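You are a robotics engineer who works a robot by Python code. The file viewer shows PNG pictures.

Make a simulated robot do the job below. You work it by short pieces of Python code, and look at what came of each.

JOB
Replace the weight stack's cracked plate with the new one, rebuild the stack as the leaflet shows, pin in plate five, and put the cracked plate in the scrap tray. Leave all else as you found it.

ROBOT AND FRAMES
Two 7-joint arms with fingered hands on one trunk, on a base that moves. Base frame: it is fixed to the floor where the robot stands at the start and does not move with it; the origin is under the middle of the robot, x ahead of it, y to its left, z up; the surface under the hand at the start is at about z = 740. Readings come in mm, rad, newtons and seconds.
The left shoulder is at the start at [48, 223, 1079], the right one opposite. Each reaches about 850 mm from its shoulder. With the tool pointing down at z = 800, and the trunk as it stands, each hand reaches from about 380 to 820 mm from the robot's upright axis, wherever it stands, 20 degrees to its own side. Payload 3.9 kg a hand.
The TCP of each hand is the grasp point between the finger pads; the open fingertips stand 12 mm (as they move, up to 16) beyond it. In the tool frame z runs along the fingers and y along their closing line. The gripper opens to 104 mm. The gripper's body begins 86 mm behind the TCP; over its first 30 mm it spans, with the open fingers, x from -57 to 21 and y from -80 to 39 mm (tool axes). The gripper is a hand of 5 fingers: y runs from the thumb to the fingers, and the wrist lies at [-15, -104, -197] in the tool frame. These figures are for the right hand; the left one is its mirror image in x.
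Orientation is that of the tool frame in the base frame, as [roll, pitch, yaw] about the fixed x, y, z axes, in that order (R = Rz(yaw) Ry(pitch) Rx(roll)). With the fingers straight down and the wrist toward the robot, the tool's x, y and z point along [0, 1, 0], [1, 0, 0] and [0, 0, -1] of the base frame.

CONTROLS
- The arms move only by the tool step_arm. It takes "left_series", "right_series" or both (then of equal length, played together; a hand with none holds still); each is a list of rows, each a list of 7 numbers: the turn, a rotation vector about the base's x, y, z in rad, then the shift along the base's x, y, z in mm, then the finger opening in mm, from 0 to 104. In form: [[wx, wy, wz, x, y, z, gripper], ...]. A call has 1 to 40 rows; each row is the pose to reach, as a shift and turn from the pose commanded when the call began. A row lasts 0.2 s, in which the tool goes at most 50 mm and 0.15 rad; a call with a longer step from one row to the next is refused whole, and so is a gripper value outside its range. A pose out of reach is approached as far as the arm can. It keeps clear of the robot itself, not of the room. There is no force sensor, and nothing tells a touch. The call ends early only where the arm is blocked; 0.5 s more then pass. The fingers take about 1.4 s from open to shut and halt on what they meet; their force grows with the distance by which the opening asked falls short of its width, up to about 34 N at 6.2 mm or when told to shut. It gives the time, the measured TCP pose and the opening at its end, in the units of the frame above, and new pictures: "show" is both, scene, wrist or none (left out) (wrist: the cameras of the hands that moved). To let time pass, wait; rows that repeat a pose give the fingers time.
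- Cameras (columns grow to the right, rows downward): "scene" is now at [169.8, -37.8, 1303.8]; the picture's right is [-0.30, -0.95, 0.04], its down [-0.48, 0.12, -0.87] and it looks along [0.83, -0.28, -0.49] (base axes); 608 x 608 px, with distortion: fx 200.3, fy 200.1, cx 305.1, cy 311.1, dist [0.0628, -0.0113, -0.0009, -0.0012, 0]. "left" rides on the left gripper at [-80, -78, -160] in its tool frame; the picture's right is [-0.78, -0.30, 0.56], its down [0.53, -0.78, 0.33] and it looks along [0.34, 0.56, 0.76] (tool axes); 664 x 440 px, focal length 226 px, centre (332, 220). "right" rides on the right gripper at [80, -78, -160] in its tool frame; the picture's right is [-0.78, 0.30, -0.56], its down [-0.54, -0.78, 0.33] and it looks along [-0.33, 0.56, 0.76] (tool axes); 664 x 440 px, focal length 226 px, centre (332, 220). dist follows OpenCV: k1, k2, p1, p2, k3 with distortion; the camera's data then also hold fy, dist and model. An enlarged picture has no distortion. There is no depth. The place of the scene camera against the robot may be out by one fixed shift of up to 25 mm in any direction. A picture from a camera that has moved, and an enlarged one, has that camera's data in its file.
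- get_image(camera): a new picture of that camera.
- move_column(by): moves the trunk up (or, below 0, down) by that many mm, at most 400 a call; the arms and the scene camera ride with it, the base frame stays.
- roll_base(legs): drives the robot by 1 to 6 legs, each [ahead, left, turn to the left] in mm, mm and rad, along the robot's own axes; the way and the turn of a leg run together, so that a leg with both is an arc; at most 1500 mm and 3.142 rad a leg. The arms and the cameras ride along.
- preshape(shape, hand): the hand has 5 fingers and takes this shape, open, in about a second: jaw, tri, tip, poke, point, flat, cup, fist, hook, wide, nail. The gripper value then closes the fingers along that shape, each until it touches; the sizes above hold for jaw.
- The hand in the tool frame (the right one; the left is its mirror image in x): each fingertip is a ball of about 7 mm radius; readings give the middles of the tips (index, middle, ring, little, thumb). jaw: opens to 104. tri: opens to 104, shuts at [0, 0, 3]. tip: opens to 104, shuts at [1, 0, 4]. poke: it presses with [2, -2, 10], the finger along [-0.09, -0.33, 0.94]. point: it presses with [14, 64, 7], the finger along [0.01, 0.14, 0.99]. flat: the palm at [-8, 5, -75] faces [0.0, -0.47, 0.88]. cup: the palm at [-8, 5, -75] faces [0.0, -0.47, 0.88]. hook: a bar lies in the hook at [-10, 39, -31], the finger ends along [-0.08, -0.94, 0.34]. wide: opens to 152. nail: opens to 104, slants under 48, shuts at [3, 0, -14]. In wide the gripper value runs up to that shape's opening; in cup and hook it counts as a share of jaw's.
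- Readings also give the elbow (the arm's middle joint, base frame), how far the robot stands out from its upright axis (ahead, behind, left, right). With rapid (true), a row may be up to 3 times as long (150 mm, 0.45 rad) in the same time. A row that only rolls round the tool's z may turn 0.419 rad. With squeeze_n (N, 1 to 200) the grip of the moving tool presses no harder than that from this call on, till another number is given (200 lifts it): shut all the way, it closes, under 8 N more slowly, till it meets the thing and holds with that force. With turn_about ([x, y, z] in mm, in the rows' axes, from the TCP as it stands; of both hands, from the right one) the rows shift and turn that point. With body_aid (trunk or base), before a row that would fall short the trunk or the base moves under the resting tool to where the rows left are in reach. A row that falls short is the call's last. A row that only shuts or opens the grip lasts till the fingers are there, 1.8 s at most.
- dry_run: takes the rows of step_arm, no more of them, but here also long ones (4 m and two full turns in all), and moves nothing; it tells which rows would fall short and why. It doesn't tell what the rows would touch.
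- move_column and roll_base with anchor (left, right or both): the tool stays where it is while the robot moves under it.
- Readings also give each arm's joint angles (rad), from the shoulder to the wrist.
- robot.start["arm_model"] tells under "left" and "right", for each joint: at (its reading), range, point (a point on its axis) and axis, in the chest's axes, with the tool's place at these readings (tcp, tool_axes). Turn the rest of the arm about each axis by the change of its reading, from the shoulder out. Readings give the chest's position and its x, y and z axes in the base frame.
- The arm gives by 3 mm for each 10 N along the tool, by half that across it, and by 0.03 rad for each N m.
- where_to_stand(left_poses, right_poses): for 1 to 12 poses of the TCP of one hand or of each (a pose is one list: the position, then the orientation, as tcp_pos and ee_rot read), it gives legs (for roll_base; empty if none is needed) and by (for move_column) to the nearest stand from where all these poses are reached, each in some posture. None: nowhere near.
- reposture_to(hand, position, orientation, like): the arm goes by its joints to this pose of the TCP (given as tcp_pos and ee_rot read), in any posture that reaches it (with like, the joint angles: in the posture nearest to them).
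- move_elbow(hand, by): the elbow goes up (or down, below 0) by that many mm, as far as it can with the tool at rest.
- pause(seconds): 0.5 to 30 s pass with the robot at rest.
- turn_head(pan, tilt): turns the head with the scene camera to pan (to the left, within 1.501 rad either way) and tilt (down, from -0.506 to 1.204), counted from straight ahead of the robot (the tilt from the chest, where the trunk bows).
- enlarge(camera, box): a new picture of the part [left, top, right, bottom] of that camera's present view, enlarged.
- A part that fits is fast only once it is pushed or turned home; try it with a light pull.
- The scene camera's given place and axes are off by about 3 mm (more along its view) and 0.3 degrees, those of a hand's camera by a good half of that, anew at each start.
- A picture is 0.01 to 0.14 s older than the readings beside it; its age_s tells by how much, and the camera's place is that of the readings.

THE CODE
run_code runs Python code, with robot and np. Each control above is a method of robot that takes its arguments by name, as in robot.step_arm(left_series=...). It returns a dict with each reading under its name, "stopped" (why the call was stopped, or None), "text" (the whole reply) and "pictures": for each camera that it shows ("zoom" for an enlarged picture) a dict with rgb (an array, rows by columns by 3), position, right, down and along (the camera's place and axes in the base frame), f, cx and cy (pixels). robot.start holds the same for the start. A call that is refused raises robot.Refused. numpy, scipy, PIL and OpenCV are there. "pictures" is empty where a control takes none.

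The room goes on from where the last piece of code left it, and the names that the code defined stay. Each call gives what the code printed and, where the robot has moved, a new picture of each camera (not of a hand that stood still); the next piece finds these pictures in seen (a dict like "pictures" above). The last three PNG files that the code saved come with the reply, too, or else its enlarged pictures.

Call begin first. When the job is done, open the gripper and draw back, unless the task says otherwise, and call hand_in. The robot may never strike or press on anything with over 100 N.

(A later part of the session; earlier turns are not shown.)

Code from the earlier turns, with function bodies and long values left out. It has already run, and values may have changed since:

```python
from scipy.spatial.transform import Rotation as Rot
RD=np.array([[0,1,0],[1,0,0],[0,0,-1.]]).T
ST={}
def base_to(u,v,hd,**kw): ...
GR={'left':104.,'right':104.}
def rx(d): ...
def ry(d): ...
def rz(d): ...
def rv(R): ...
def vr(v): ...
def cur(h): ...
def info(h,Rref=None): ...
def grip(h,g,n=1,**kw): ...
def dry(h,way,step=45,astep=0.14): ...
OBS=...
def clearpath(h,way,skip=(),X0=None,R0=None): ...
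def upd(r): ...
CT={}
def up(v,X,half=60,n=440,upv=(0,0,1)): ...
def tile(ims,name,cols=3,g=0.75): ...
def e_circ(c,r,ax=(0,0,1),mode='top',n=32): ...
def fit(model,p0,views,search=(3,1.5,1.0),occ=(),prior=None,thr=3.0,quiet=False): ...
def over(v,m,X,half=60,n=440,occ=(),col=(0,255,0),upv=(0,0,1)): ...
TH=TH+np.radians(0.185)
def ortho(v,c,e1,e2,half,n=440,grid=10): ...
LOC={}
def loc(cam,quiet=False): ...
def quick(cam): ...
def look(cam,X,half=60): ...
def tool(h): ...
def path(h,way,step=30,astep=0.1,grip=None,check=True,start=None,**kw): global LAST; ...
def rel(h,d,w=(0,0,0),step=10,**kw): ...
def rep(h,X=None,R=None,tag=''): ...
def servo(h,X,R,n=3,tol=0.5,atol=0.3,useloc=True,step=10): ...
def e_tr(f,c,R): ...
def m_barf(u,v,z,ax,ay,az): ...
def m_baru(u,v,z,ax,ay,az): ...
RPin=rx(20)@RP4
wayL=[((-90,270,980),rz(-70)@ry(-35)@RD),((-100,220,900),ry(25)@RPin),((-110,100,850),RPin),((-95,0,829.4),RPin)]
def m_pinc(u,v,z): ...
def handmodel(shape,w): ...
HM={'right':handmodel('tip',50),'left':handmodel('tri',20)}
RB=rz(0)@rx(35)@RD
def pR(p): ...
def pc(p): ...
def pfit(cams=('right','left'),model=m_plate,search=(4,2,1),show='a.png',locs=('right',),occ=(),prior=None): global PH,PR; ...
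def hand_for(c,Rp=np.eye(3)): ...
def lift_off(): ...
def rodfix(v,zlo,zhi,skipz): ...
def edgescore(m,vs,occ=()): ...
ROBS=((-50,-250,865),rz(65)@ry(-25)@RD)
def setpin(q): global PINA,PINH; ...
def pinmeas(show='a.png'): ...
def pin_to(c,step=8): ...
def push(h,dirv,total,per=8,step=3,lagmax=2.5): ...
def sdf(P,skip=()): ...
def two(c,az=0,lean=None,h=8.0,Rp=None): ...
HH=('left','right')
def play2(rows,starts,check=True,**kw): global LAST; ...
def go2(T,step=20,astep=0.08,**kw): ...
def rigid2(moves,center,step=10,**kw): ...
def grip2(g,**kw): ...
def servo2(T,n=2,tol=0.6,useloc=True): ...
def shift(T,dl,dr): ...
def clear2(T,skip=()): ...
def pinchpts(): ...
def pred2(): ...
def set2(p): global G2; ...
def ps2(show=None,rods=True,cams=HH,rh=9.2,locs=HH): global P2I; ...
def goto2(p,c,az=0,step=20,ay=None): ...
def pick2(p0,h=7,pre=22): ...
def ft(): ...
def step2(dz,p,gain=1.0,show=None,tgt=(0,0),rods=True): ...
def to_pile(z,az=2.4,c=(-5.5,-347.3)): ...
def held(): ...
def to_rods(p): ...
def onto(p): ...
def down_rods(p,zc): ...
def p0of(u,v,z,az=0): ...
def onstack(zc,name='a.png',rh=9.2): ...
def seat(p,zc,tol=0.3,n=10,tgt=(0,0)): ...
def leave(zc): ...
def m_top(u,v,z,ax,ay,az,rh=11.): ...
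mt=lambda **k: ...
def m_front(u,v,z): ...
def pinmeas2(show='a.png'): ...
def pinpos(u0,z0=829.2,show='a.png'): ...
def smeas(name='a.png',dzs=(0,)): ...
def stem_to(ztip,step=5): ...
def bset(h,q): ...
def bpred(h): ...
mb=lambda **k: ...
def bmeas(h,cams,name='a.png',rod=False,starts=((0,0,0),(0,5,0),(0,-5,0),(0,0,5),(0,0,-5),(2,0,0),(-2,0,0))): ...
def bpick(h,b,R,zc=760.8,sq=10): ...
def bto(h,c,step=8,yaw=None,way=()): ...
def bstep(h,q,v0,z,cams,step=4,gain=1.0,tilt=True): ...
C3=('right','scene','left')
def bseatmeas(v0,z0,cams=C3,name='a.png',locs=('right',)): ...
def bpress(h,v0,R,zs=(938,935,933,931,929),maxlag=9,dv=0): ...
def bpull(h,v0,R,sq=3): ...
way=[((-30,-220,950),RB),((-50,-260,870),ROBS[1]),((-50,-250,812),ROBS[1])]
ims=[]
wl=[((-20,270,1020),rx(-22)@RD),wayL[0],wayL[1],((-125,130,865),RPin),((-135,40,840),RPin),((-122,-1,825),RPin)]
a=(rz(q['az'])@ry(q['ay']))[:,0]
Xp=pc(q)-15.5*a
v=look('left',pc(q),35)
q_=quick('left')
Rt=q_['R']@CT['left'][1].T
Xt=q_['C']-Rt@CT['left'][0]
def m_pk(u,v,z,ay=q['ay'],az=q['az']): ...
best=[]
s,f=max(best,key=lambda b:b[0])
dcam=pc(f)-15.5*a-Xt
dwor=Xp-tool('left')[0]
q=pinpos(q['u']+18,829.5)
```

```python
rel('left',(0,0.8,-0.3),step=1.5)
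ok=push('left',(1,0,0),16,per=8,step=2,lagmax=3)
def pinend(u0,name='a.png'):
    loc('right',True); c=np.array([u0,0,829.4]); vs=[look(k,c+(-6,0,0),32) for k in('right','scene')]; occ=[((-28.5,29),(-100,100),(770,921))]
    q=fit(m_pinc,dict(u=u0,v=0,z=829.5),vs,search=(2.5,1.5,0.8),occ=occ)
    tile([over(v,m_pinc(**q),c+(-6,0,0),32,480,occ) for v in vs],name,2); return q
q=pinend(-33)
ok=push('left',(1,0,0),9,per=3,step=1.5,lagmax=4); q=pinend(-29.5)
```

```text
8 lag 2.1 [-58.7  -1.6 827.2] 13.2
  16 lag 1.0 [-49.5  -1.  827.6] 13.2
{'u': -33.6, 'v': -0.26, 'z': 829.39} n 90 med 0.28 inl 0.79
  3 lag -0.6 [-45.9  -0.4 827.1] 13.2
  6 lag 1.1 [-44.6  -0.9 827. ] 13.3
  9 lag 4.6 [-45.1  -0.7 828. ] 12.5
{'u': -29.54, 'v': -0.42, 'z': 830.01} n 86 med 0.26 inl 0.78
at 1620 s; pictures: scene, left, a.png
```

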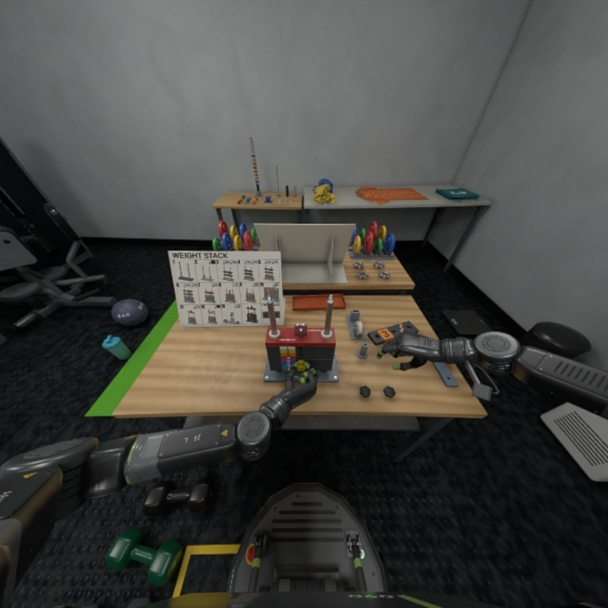

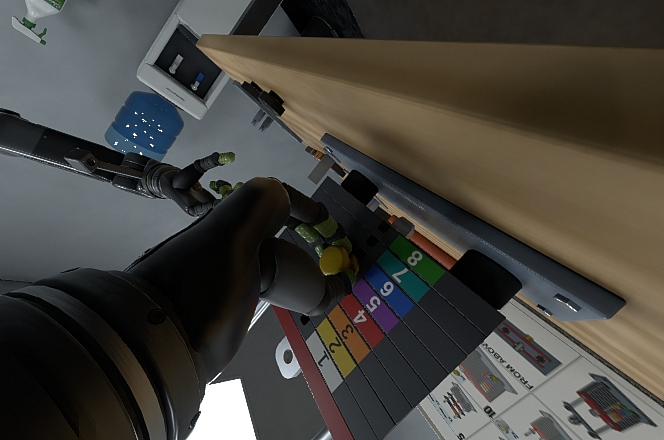

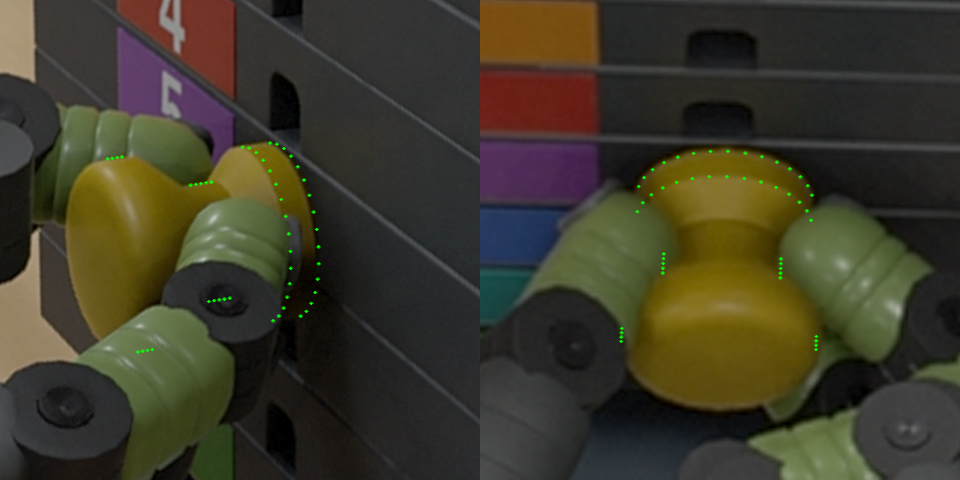

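```python
rel('left',(-2.5,0,0),step=1.5); grip('left',48); rel('left',(-55,0,0),step=8)
q=pinend(-29.5); OBS['pin']=((-58,-29),(-15,15),(815,844))
v=look('left',(-35,0,830),60); tile([up(v,(-35,0,830),60,500)],'b.png',1)
```

```text
{'u': -29.82, 'v': 1.66, 'z': 829.05} n 98 med 0.23 inl 0.80
at 1624 s; pictures: scene, left, a.png, b.png
```

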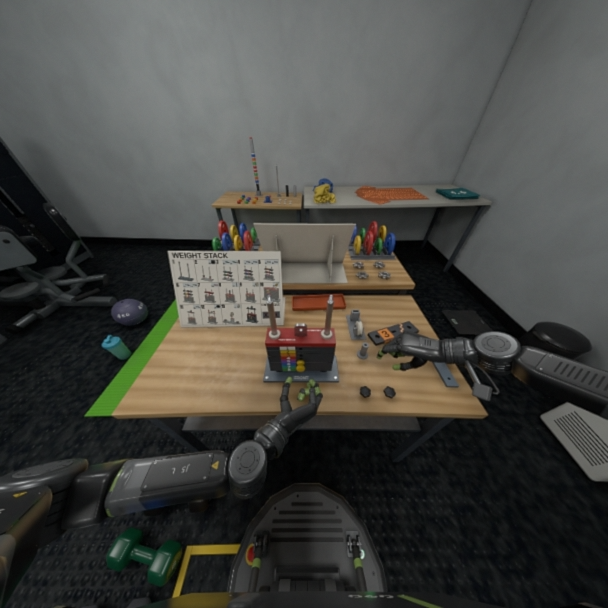

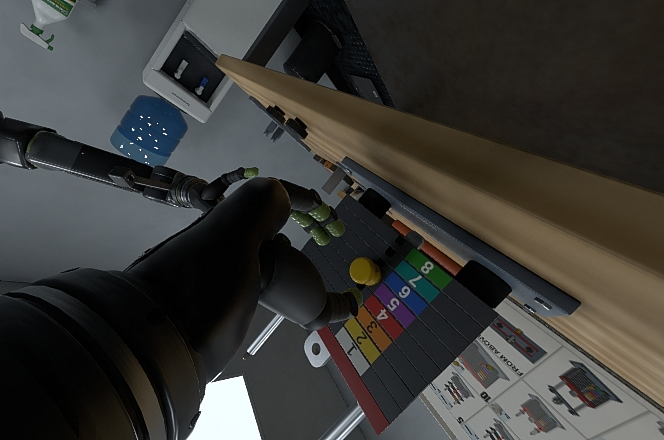

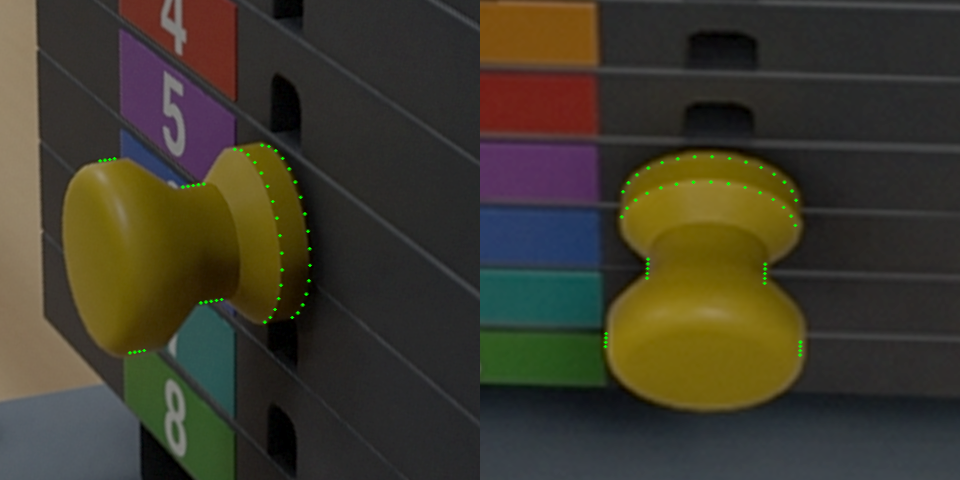

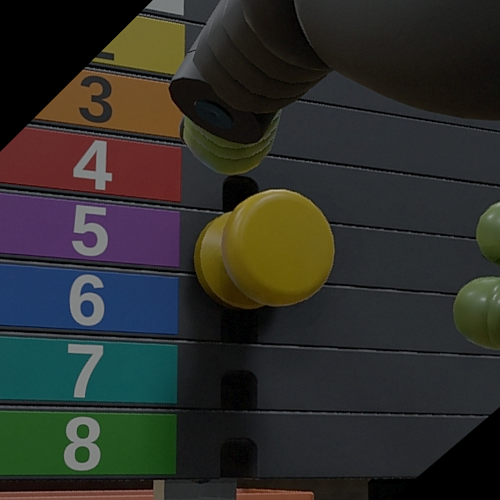

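```python
wl=[((-125,40,840),RPin),((-120,130,860),RPin),wayL[1],wayL[0],((-150,330,1080),rx(-22)@RD)]
print(clearpath('left',wl)); ok=path('left',wl,step=30); info('left')
wr=[(np.array(ROBS[0],float)+[0,-20,80],ROBS[1]),((0,-330,950),RD)]
print(clearpath('right',wr)); path('right',wr,step=30)
base_to(-490,-125,TH)
for h in HH: info(h)
upd(robot.preshape(shape='tri',hand='right')); GR['right']=104; print(grip('right',50)); HM['right']=handmodel('tri',50)
upd(robot.preshape(shape='nail',hand='left')); GR['left']=104
for g in (60,48,44,36,30,24): print(g,grip('left',g),np.array(ST['left_fingertips'])[[0,4]].tolist())
grip('left',48)
```

```text
(33, 'pin', (9, 31, 4))
left pos [-149.4  333.  1079.5] rot [-21.9   0.2  -0.1] grip 47.6 elbow [-538.  517. 1222.] q [1.12, 1.89, -0.86, 2.22, 1.89, -0.94, 0.51] t 1632.1
(92, 'kL', (0, -26, 4))
base None [-492.3 -123.     0. ] -0.386
left pos [-151.8  227.1 1080.3] rot [-21.9   0.2  -0.2] grip 47.6 elbow [-539.  419. 1222.] q [1.16, 1.88, -0.9, 2.22, 1.87, -0.95, 0.52] t 1638.1
right pos [  -3.4 -432.1  947.3] rot [ 0.2 -0.2 -0.1] grip 39.7 elbow [-339. -647. 1147.] q [1.41, 1.21, -1.42, 2.0, 1.0, -1.12, 0.9] t 1638.1
49.0
60 59.8 [[0.1, 37.5, -4.3], [0.0, -38.2, -6.2]]
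48 48.1 [[-0.7, 31.1, -14.8], [-1.5, -32.2, -13.6]]
44 43.5 [[-0.6, 29.2, -14.0], [-1.4, -29.3, -15.6]]
36 35.3 [[-2.3, 23.3, -14.2], [-1.9, -25.8, -14.7]]
30 29.9 [[-1.8, 21.8, -13.1], [-2.0, -23.4, -14.9]]
24 22.5 [[-2.6, 18.6, -13.2], [-2.0, -19.1, -15.2]]
at 1649 s; pictures: scene, right, left
```

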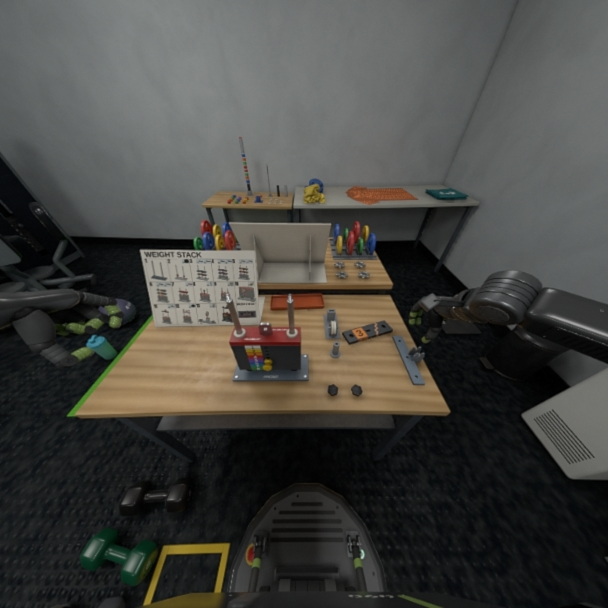

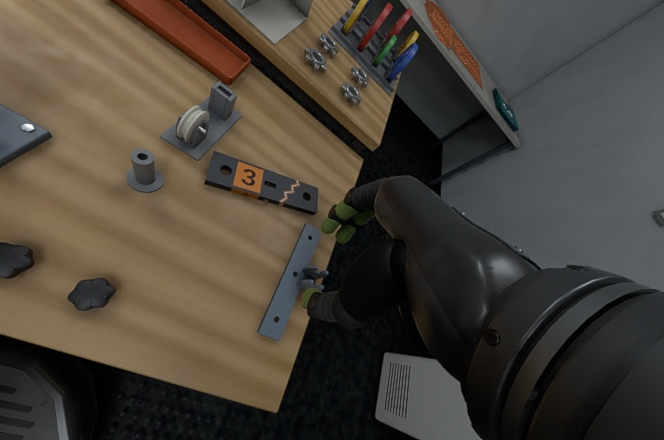

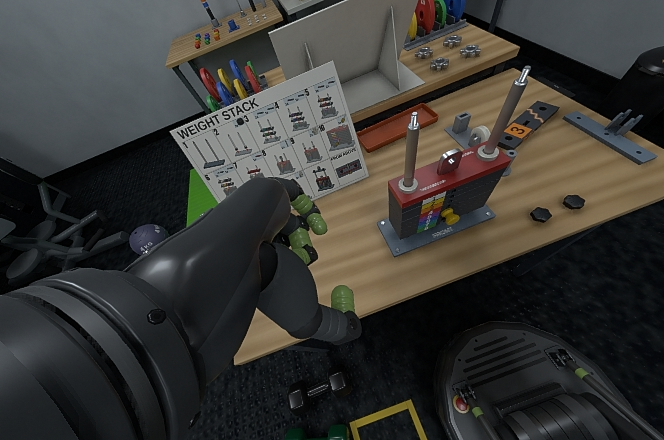

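```python
way=[((30,-490,850),RD)]; print(clearpath('right',way)); path('right',way,step=25); loc('right')
vs=[look(k,(41,-480.5,745.5),112) for k in('right','scene')]
B0=fit(m_baru,dict(u=41,v=-480.5,z=745.3,ax=0,ay=0,az=0),vs,search=(4,2,1),prior=dict(ax=.01,ay=.01,z=.1))
tile([over(v,m_baru(**B0),pc(B0),112,440) for v in vs],'a.png',2)
Xg=pc(B0)+rz(B0['az'])@[0,-20,21.6]; R0=rz(B0['az'])@RD; print(Xg)
BT=np.array([-8,-372.])
wayT=[(Xg+[0,0,35],R0),((25,-420,815),rz(45)@RD),((BT[0]+20,BT[1],805),rz(90)@RD),((BT[0]+20,BT[1],767),rz(90)@RD)]
dry('right',[(Xg+[0,0,50],R0),(Xg,R0)]+wayT)
print(clearpath('right',wayT,skip=('barP','forkP','table'),X0=Xg,R0=R0))
```

```text
(44, 'forkP', (-10, 32, 4))
loc right n 2 e 1.47 sd [0.8 0.8 0.8] tcp [  29.6 -488.8  850.6] vs reading [-1.   0.4  1. ]
{'u': 40.12, 'v': -479.38, 'z': 747.47, 'ax': -0.0, 'ay': 0.28, 'az': 0.29} n 213 med 0.17 inl 0.88
[  40.2 -499.4  769.1]
every row is in reach
right fingertips at the last pose, as now bent (base frame): [[413.0, -513.0, 764.0], [428.0, -519.0, 764.0], [428.0, -561.0, 823.0], [438.0, -566.0, 830.0], [396.0, -576.0, 765.0]]
(30, 'cr', (9, 32, 4))
at 1651 s; pictures: scene, right, a.png
```

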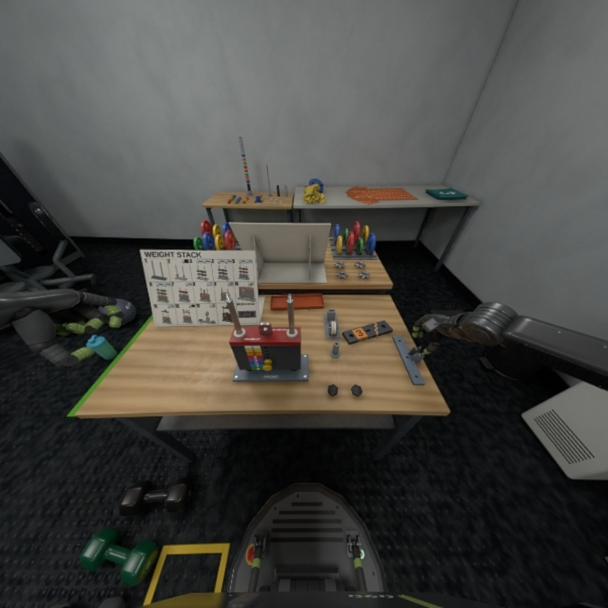

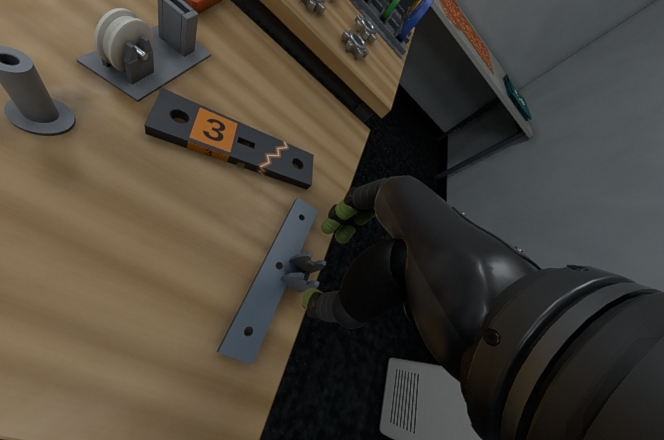

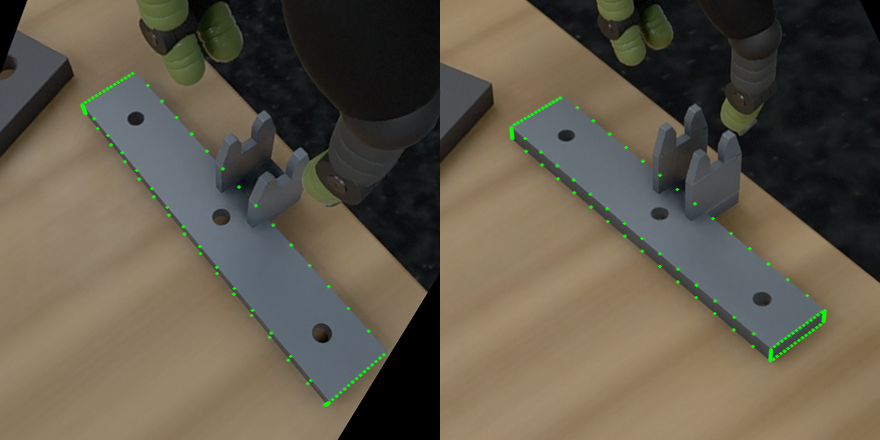

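```python
Xg=np.array([40.5,-499.8,767.4])
path('right',[(Xg+[0,0,45],R0),(Xg+[0,0,10],R0)],step=15)
v=look('right',pc(B0),112); B1=fit(m_baru,B0,[v],search=(3,2,1),prior=dict(ax=.01,ay=.01,z=.05))
x,r=tool('right'); Xg=np.array([B1['u'],B1['v']-20,B1['z']+21.4]); print(Xg,x)
path('right',[(Xg,R0)],step=6); servo('right',Xg,R0,n=1,tol=1,useloc=False)
print(grip('right',0,squeeze_n=30))
x,r=tool('right'); PH=r.T@(pc(B1)-x); PR=r.T@rz(B1['az']-90)
rel('right',(0,0,12),step=6)
p,vs=pfit(cams=('right','scene'),model=m_barf,locs=())
```

```text
{'u': 39.71, 'v': -479.46, 'z': 746.53, 'ax': -0.0, 'ay': 0.28, 'az': 0.56} n 90 med 0.05 inl 0.96
[  39.7 -499.5  767.9] [  41.6 -499.9  777.5]
servo1 right at [  39.1 -499.6  769.2] err [-0.7 -0.1  1.3] rot [0.18, -0.19, 0.05] grip 50.1
24.7
{'u': 40.85, 'v': -482.35, 'z': 754.87, 'ax': -0.5, 'ay': -5.01, 'az': -89.33} n 201 med 0.15 inl 0.89
  t 1658.3 in hand [17.92, 1.38, 24.49] [-4.47, -3.52, -89.61] grip 23.9 tcp [  39.5 -500.3  779.3]
at 1658 s; pictures: scene, right, a.png
```

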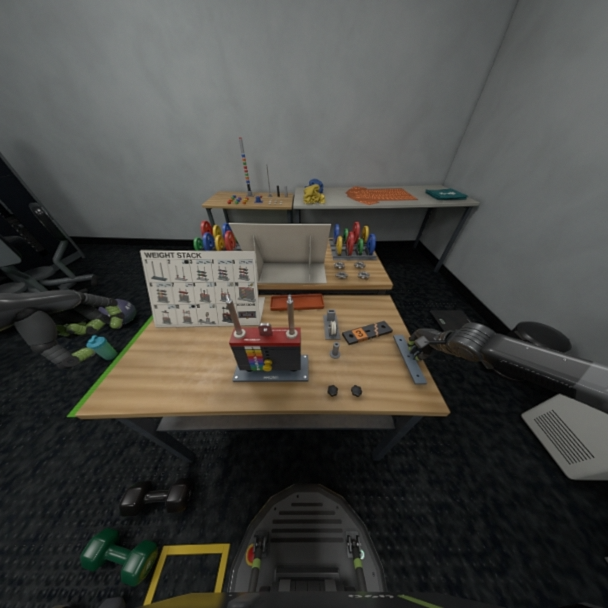

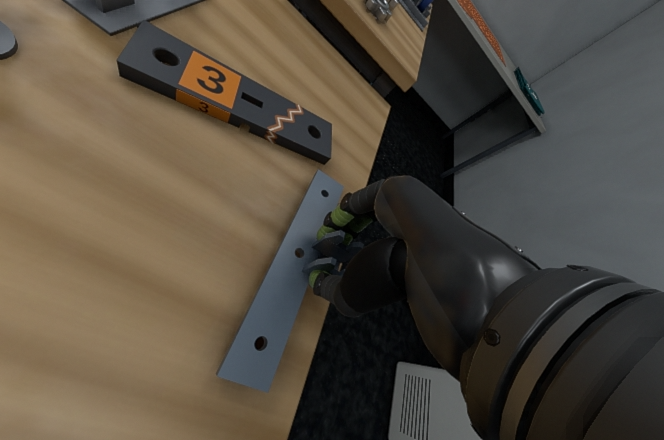

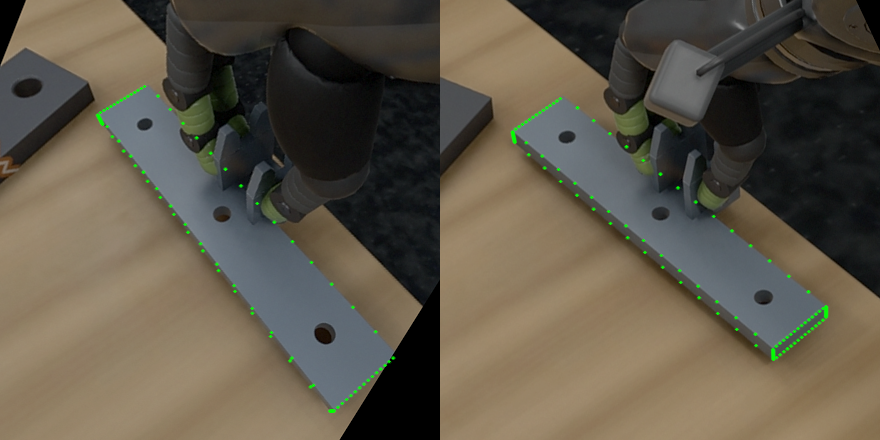

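```python
ok=path('right',[((40,-495,805),R0),((25,-430,810),rz(45)@RD),((BT[0]+19,BT[1],800),rz(90)@RD),((BT[0]+19,BT[1],786),rz(90)@RD)],step=20,astep=0.12)
p,vs=pfit(cams=('right','scene'),model=m_barf,locs=(),search=(5,3,1.5,1))
if ST['right_grip_width']>15:
    Xh,Rh=hand_for((BT[0],BT[1],748.5)); print(Xh,np.degrees(rv(Rh@(rz(90)@RD).T)))
    path('right',[(Xh,Rh)],step=4,astep=0.05); rel('right',(0,0,-3.5),step=1.5); rep('right')
    p,vs=pfit(cams=('right','scene'),model=m_barf,locs=(),show='b.png')
```

```text
{'u': -4.88, 'v': -367.9, 'z': 760.99, 'ax': -0.94, 'ay': -6.52, 'az': 0.21} n 202 med 0.10 inl 0.82
  t 1662.2 in hand [16.65, 2.22, 24.85] [-5.99, -4.57, -89.62] grip 23.8 tcp [  11.8 -370.1  785.8]
[  11.4 -374.7  771.2] [ 0.9  6.7 -0.3]
 right at [   8.7 -376.2  769.2]  rot [5.74, 4.31, 89.75] grip 23.4
{'u': -9.46, 'v': -373.3, 'z': 744.11, 'ax': -0.48, 'ay': 0.36, 'az': -0.03} n 178 med 0.15 inl 0.85
  t 1664.6 in hand [15.28, 2.41, 26.97] [-5.83, -3.65, -89.81] grip 23.4 tcp [   8.7 -376.2  769.2]
at 1665 s; pictures: scene, right, a.png, b.png
```

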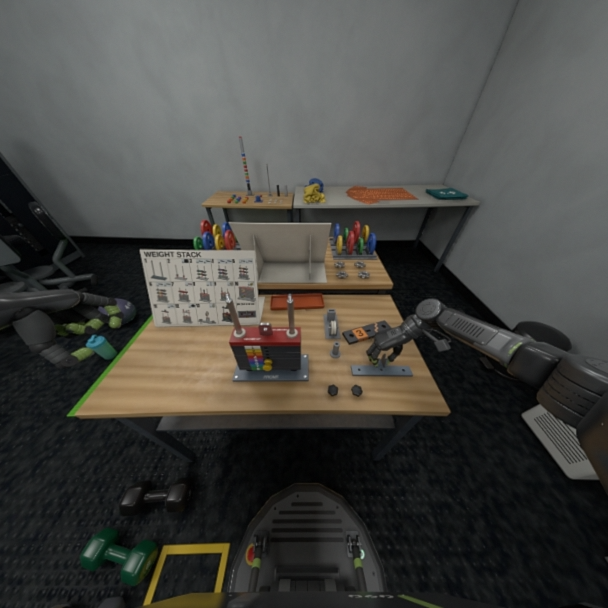

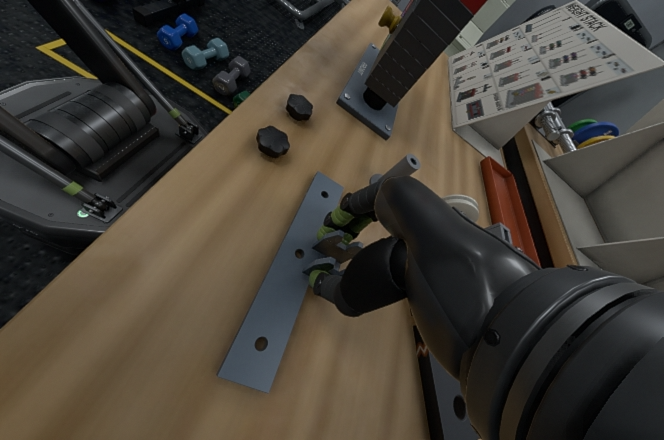

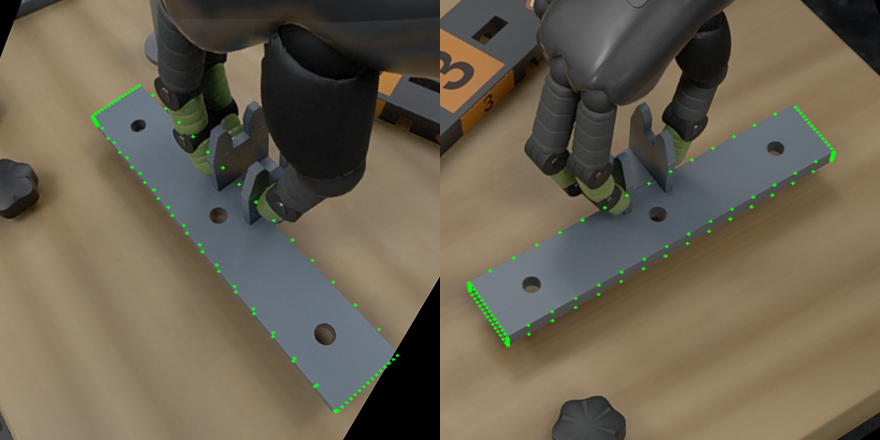

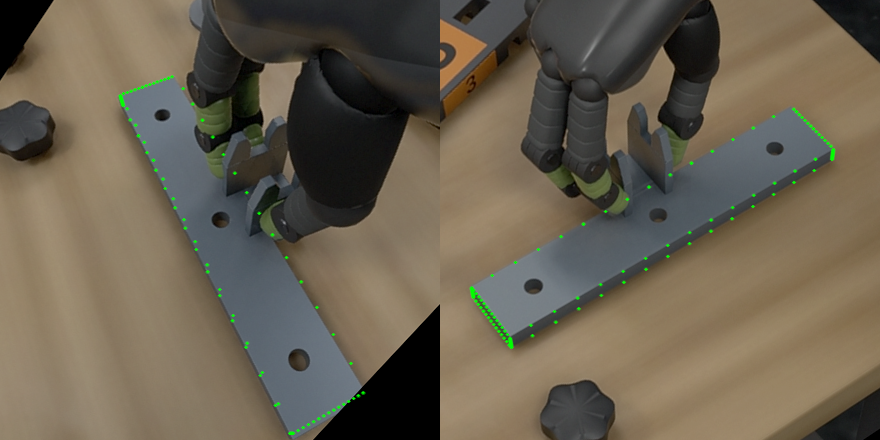

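```python
def m_barh(u,v,z,ax,ay,az,rh=4.4):
    R=rz(az)@ry(ay)@rx(ax); c=np.array([u,v,z])
    return m_barf(u,v,z,ax,ay,az)+[e_circ(c+R@[0,s*75,4.8],rh,R[:,2],'hole',16) for s in(1,0,-1)]
q=fit(m_barh,dict(p,rh=4.4),vs,search=(1.5,0.8))
OBS.pop('barP');OBS.pop('forkP')
HM['left']=handmodel('tip',48)
wl=[((-10,175,1100),rx(-25)@RD)]; print(clearpath('left',wl)); path('left',wl,step=30); loc('left')
HM['right']=handmodel('tri',26)
wayU=[hand_for((-8,-372,900)),hand_for((-5,-300,1095)),hand_for((0,-150,1100)),hand_for((0,0,1100)),hand_for((0,0,1055))]
print(clearpath('right',wayU,skip=('table',))); dry('right',wayU)
```

```text
{'u': -9.23, 'v': -373.36, 'z': 744.06, 'ax': -0.44, 'ay': -0.18, 'az': -0.07, 'rh': 4.41} n 250 med 0.14 inl 0.78
(90, 'rodL', (0, 31, 4))
loc left n 126 e 0.27 sd [0.1 0.1 0.1] tcp [ -10.7  173.5 1101.1] vs reading [-1.   0.3  0.1]
(38, 'rodR', (0, -24, -5))
every row is in reach
right fingertips at the last pose, as now bent (base frame): [[554.0, -181.0, 1078.0], [571.0, -188.0, 1076.0], [582.0, -223.0, 1143.0], [593.0, -228.0, 1147.0], [547.0, -221.0, 1078.0]]
at 1667 s; pictures: scene, left, 9295_zoom.png, 9296_zoom.png, 9297_zoom.png
```

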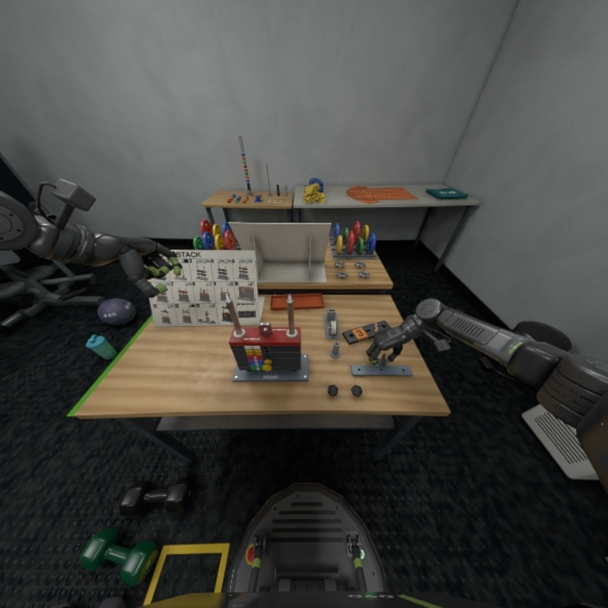

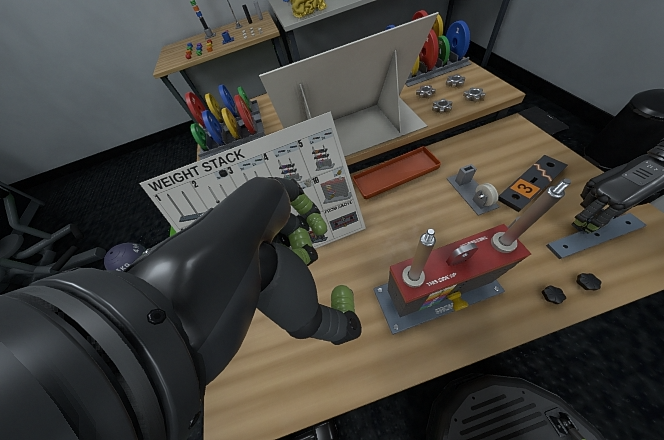

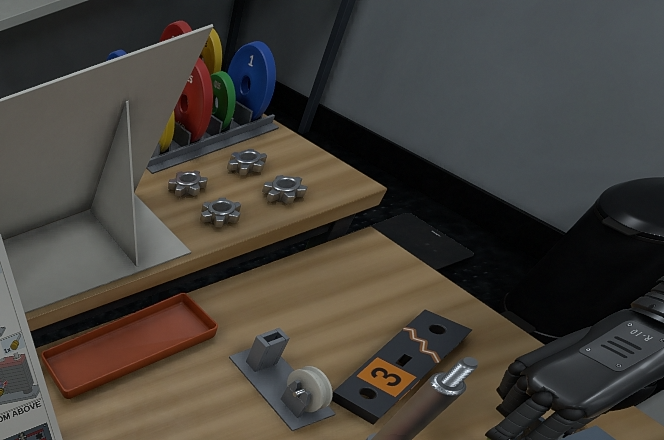

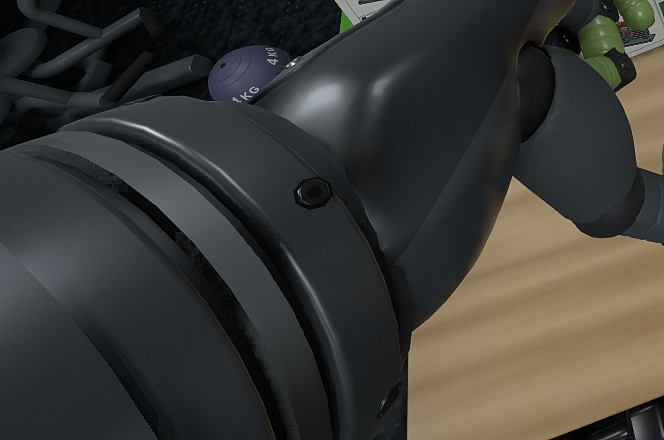

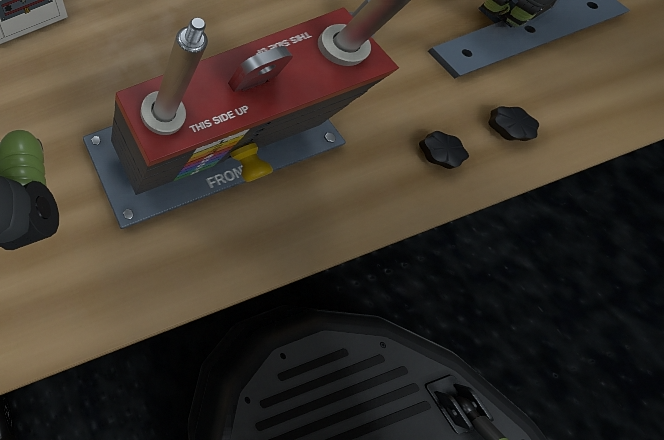

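```python
mh=lambda **k:m_barh(**k,rh=4.4)
def barm(cams=C3,name='a.png',locs=('right',),rods=True):
    global PH,PR
    for c in locs: loc(c,True)
    x,r=tool('right'); c=x+r@PH; a=Rot.from_matrix(r@PR).as_euler('xyz',degrees=True)
    vs=[look(k,c,112) for k in cams]
    if rods:
        for v in vs: rodfix(v,935,min(1045,c[2]-12),2000)
    p0=dict(u=c[0],v=c[1],z=c[2],ax=a[0],ay=a[1],az=a[2]); best=[]
    for day in (0,-3):
        p=fit(mh,dict(p0,ay=a[1]+day),vs,search=(3,2,1.2,0.8),quiet=True); best.append((float(edgescore(mh(**p),vs,[])),p))
    sc,p=max(best,key=lambda b:b[0]); PH=r.T@(pc(p)-x); PR=r.T@pR(p)
    ho=[pc(p)+pR(p)@[0,s*75,-4.8]-[0,s*75,0] for s in(1,-1)]
    print('t%.1f'%ST['clock'],{k:round(v,1) for k,v in p.items()},round(sc),'holes L',ho[0],'R',ho[1],'inhand',PH,ST['right_grip_width'])
    if name: tile([over(v,mh(**p),c,112,440) for v in vs],name,len(vs))
    return p,ho
path('right',[hand_for((-8,-372,790))],step=12); p,ho=barm(cams=('right','scene'),locs=(),rods=False)
if ST['right_grip_width']>15 and abs(p['ay'])<10 and abs(p['ax'])<4:
    path('right',[hand_for((-8,-372,900)),hand_for((-5,-300,1098)),hand_for((0,-150,1100)),hand_for((0,0,1100)),hand_for((0,0,1088))],step=30)
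    p,ho=barm()
```

```text
t1668.3 {'u': -8.5, 'v': -371.9, 'z': 789.7, 'ax': 0.3, 'ay': -1.6, 'az': 0.1} 6709 holes L [  -8.6 -371.9  785.3] R [  -8.2 -371.9  784.5] inhand [16.4  2.8 26.7] 23.5
t1674.3 {'u': 2.2, 'v': -1.4, 'z': 1086.9, 'ax': -0.6, 'ay': -6.1, 'az': -0.4} 10789 holes L [   3.3   -1.4 1081.4] R [   2.1   -1.4 1082.9] inhand [12.9  1.  28. ] 23.6
at 1674 s; pictures: scene, right, a.png
```

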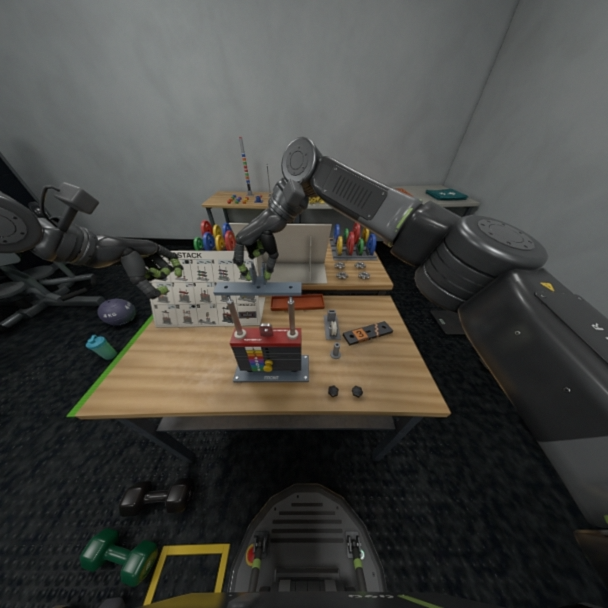

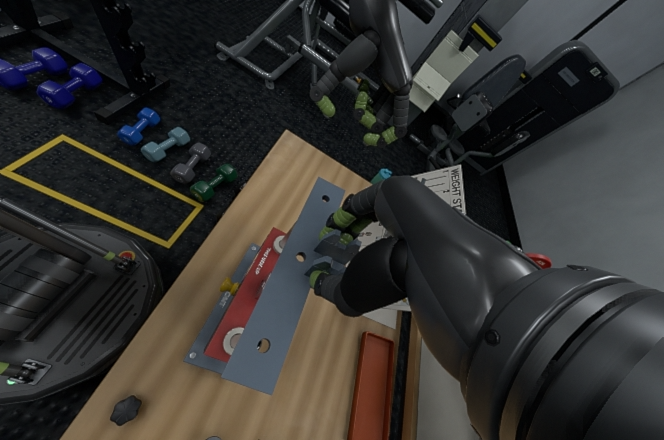

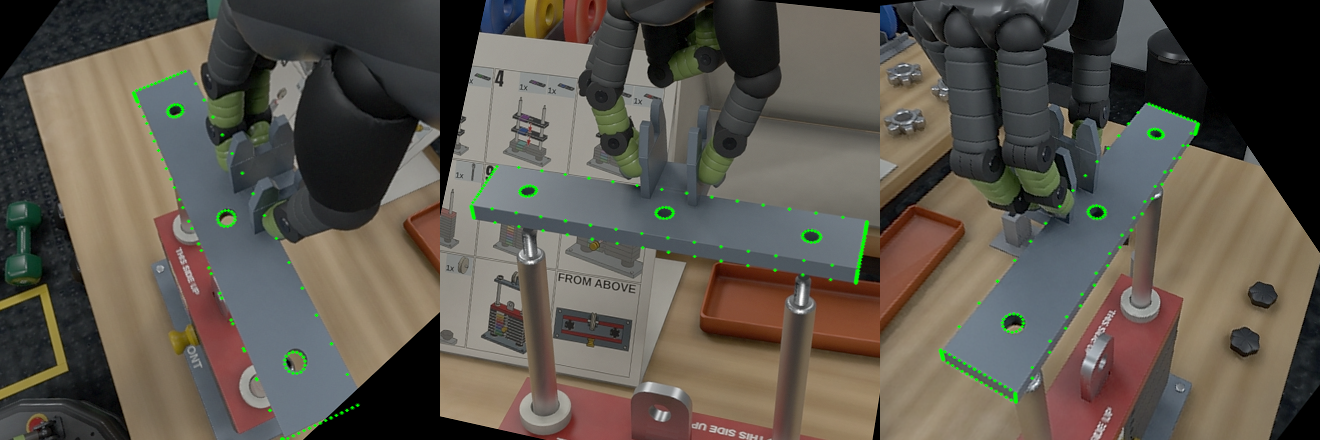

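```python
def barmove(p,z,ay_aim=1.0,step=5,du=-0.2):
    x,r=cur('right'); c=x+(pc(p)-tool('right')[0]); Q=ry(ay_aim)@pR(p).T
    X1=c+Q@(x-c)+np.array([du-p['u'],0-p['v'],z-p['z']])
    return path('right',[(X1,Q@r)],start=(x,r),step=step,astep=0.06,check=False)
p,ho=barm(name=None); done=False
for i in range(5):
    barmove(p,1074.5); p,ho=barm()
    e=max(np.abs(h_[:2]).max() for h_ in ho)
    if e<0.8 and abs(p['ax'])<0.8 and abs(p['ay'])<2.5:
        barmove(p,1066,step=3); p,ho=barm(); done=True; break
print(done)
```

```text
t1674.3 {'u': 2.3, 'v': -1.5, 'z': 1086.8, 'ax': -0.6, 'ay': -6.0, 'az': -0.3} 11205 holes L [   3.2   -1.5 1081.2] R [   2.4   -1.5 1082.8] inhand [13.1  1.  28.1] 23.6
t1675.3 {'u': -0.3, 'v': 1.0, 'z': 1074.3, 'ax': 0.2, 'ay': -0.3, 'az': 0.4} 10468 holes L [  -0.8    1.  1069.7] R [   0.2    1.  1069.3] inhand [12.5  0.9 28.8] 23.7
t1676.0 {'u': 1.0, 'v': -1.1, 'z': 1073.1, 'ax': -0.1, 'ay': 3.7, 'az': 0.0} 4971 holes L [   0.7   -1.1 1068.2] R [   0.8   -1.1 1068.4] inhand [11.4 -0.7 29.1] 22.5
t1676.7 {'u': -1.6, 'v': -1.4, 'z': 1075.7, 'ax': -1.1, 'ay': -3.3, 'az': 3.2} 9260 holes L [  -5.4   -1.6 1069.5] R [   2.8   -1.4 1072.4] inhand [11.8 -0.7 28.6] 22.8
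t1677.7 {'u': 0.8, 'v': 1.9, 'z': 1074.1, 'ax': -1.2, 'ay': 2.0, 'az': -1.7} 6270 holes L [   2.7    1.8 1067.7] R [  -1.5    1.9 1070.8] inhand [12.2  0.4 29.2] 22.8
t1678.4 {'u': 0.6, 'v': 0.4, 'z': 1074.4, 'ax': 0.5, 'ay': -2.5, 'az': -2.0} 10140 holes L [   3.4    0.4 1070.2] R [  -1.8    0.5 1069. ] inhand [11.8 -0.  28.5] 22.6
False
at 1678 s; pictures: scene, right, a.png
```

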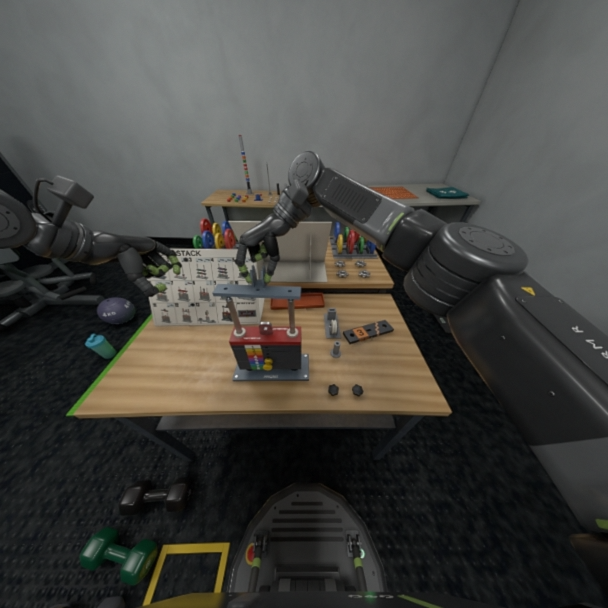

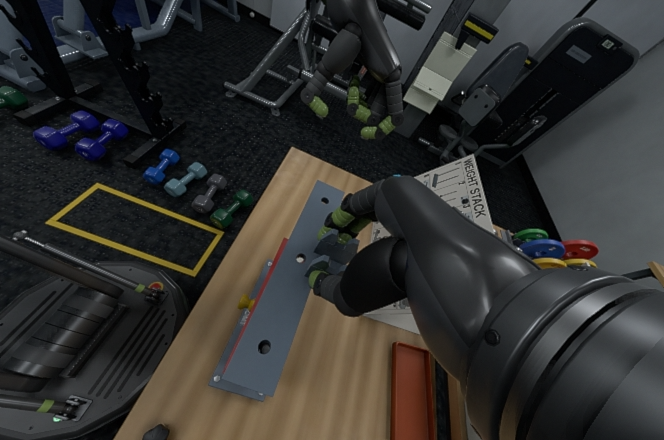

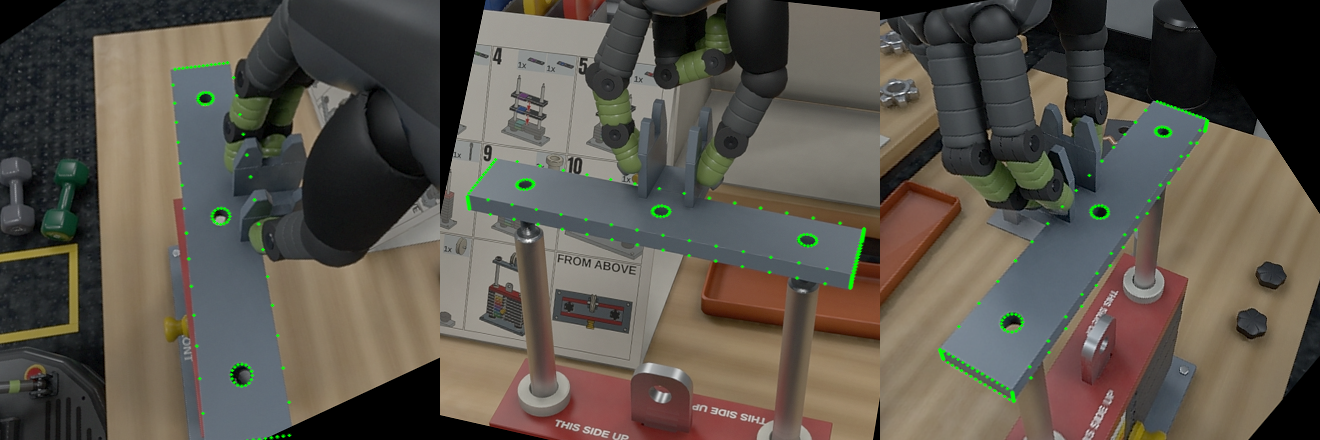

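```python
def barm(cams=C3,name='a.png',locs=('right',),rods=True):
    global PH,PR
    for c in locs: loc(c,True)
    x,r=tool('right'); c=x+r@PH; a=Rot.from_matrix(r@PR).as_euler('xyz',degrees=True)
    vs=[look(k,c,112) for k in cams]
    if rods:
        for v in vs: rodfix(v,935,min(1040,c[2]-12),2000)
    p0=dict(u=c[0],v=c[1],z=c[2],ax=a[0],ay=a[1],az=a[2])
    cand=[]
    for daz in (0,-1.5,1.5,-3,3):
        for dax in (0,-1.2,1.2):
            for du in (0,1.5):
                q=dict(p0,az=a[2]+daz,ax=a[0]+dax,u=c[0]+du,ay=a[1]-du); cand.append((float(edgescore(mh(**q),vs,[])),q))
    cand.sort(key=lambda t:-t[0]); best=[]
    for s_,q in [(0,p0)]+cand[:2]:
        p=fit(mh,q,vs,search=(3,2,1.2,0.8),quiet=True); best.append((float(edgescore(mh(**p),vs,[])),p))
    sc,p=max(best,key=lambda b:b[0]); PH=r.T@(pc(p)-x); PR=r.T@pR(p)
    ho=[pc(p)+pR(p)@[0,s*75,-4.8]-[0,s*75,0] for s in(1,-1)]
    print('t%.1f'%ST['clock'],{k:round(v,1) for k,v in p.items()},round(sc),'holes L',ho[0],'R',ho[1],'inhand',PH,ST['right_grip_width'],'loc-read',x-cur('right')[0])
    if name: tile([over(v,mh(**p),c,112,440) for v in vs],name,len(vs))
    return p,ho,sc
p,ho,sc=barm(); info('right'); print(np.array(ST['right_fingertips'])[[0,1,4]])
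```

```text
t1678.4 {'u': 0.4, 'v': 0.5, 'z': 1074.3, 'ax': 0.4, 'ay': -1.7, 'az': -2.0} 10314 holes L [   3.2    0.5 1070.1] R [  -2.1    0.6 1068.9] inhand [11.9 -0.  28.7] 22.6 loc-read [-0.6  0.2 -0.5]
right pos [  20.5   -2.  1098.8] rot [16.1 10.  87.6] grip 22.6 elbow [-144. -313. 1217.] q [1.75, -0.04, -1.42, 0.7, 2.22, -1.42, -0.67] t 1678.4
[[  8.6  21.8   3.8]
 [ -7.7  21.3   4.2]
 [ -0.3 -17.7   1.8]]
at 1678 s; pictures: a.png
```

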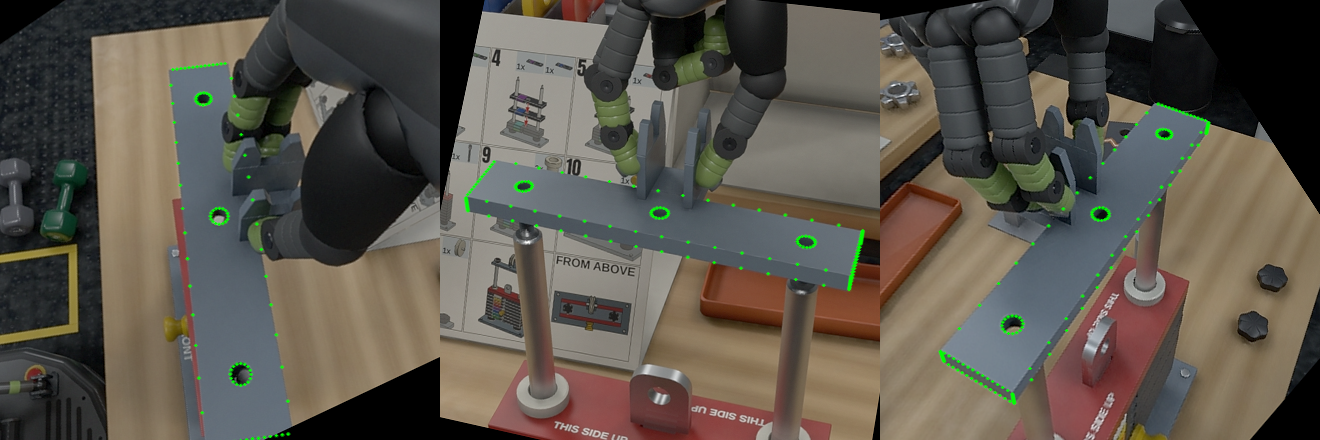

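```python
def barmove(p,z,ay_aim=0.3,step=5,du=-0.1,gain=0.8):
    x,r=cur('right'); c=x+(pc(p)-tool('right')[0]); Q=vr(rv(ry(ay_aim)@pR(p).T)*gain)
    X1=c+Q@(x-c)+np.array([(du-p['u'])*gain,(0-p['v'])*gain,z-p['z']])
    return path('right',[(X1,Q@r),(X1,Q@r)],start=(x,r),step=step,astep=0.04,check=False)
done=False
for i in range(6):
    barmove(p,1074.5); p,ho,sc=barm()
    if sc<9000: p,ho,sc=barm()
    if sc<9000: break
    e=max(np.abs(h_[:2]).max() for h_ in ho)
    if e<0.9 and abs(p['ax'])<0.8 and abs(p['ay'])<2.5:
        barmove(p,1067,step=3); p,ho,sc=barm(); done=True; break
print(done)
```

```text
t1679.2 {'u': -0.8, 'v': 0.4, 'z': 1075.0, 'ax': 0.4, 'ay': 0.0, 'az': -0.3} 9599 holes L [  -0.5    0.4 1070.7] R [  -1.2    0.4 1069.8] inhand [11.7  0.5 29.7] 22.6 loc-read [-0.1 -0.1 -0. ]
t1680.0 {'u': 0.6, 'v': -0.7, 'z': 1074.2, 'ax': -0.0, 'ay': 0.2, 'az': 0.3} 10149 holes L [   0.2   -0.7 1069.4] R [   0.9   -0.7 1069.4] inhand [10.7  0.3 29.7] 22.6 loc-read [-1.1  0.5 -1. ]
t1681.6 {'u': 0.1, 'v': 0.2, 'z': 1065.9, 'ax': 0.0, 'ay': -0.1, 'az': -0.1} 9732 holes L [   0.3    0.2 1061.1] R [   0.     0.2 1061. ] inhand [ 9.9  0.5 29.8] 22.7 loc-read [-2.  -0.5  1.2]
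True
at 1682 s; pictures: scene, right, a.png
```

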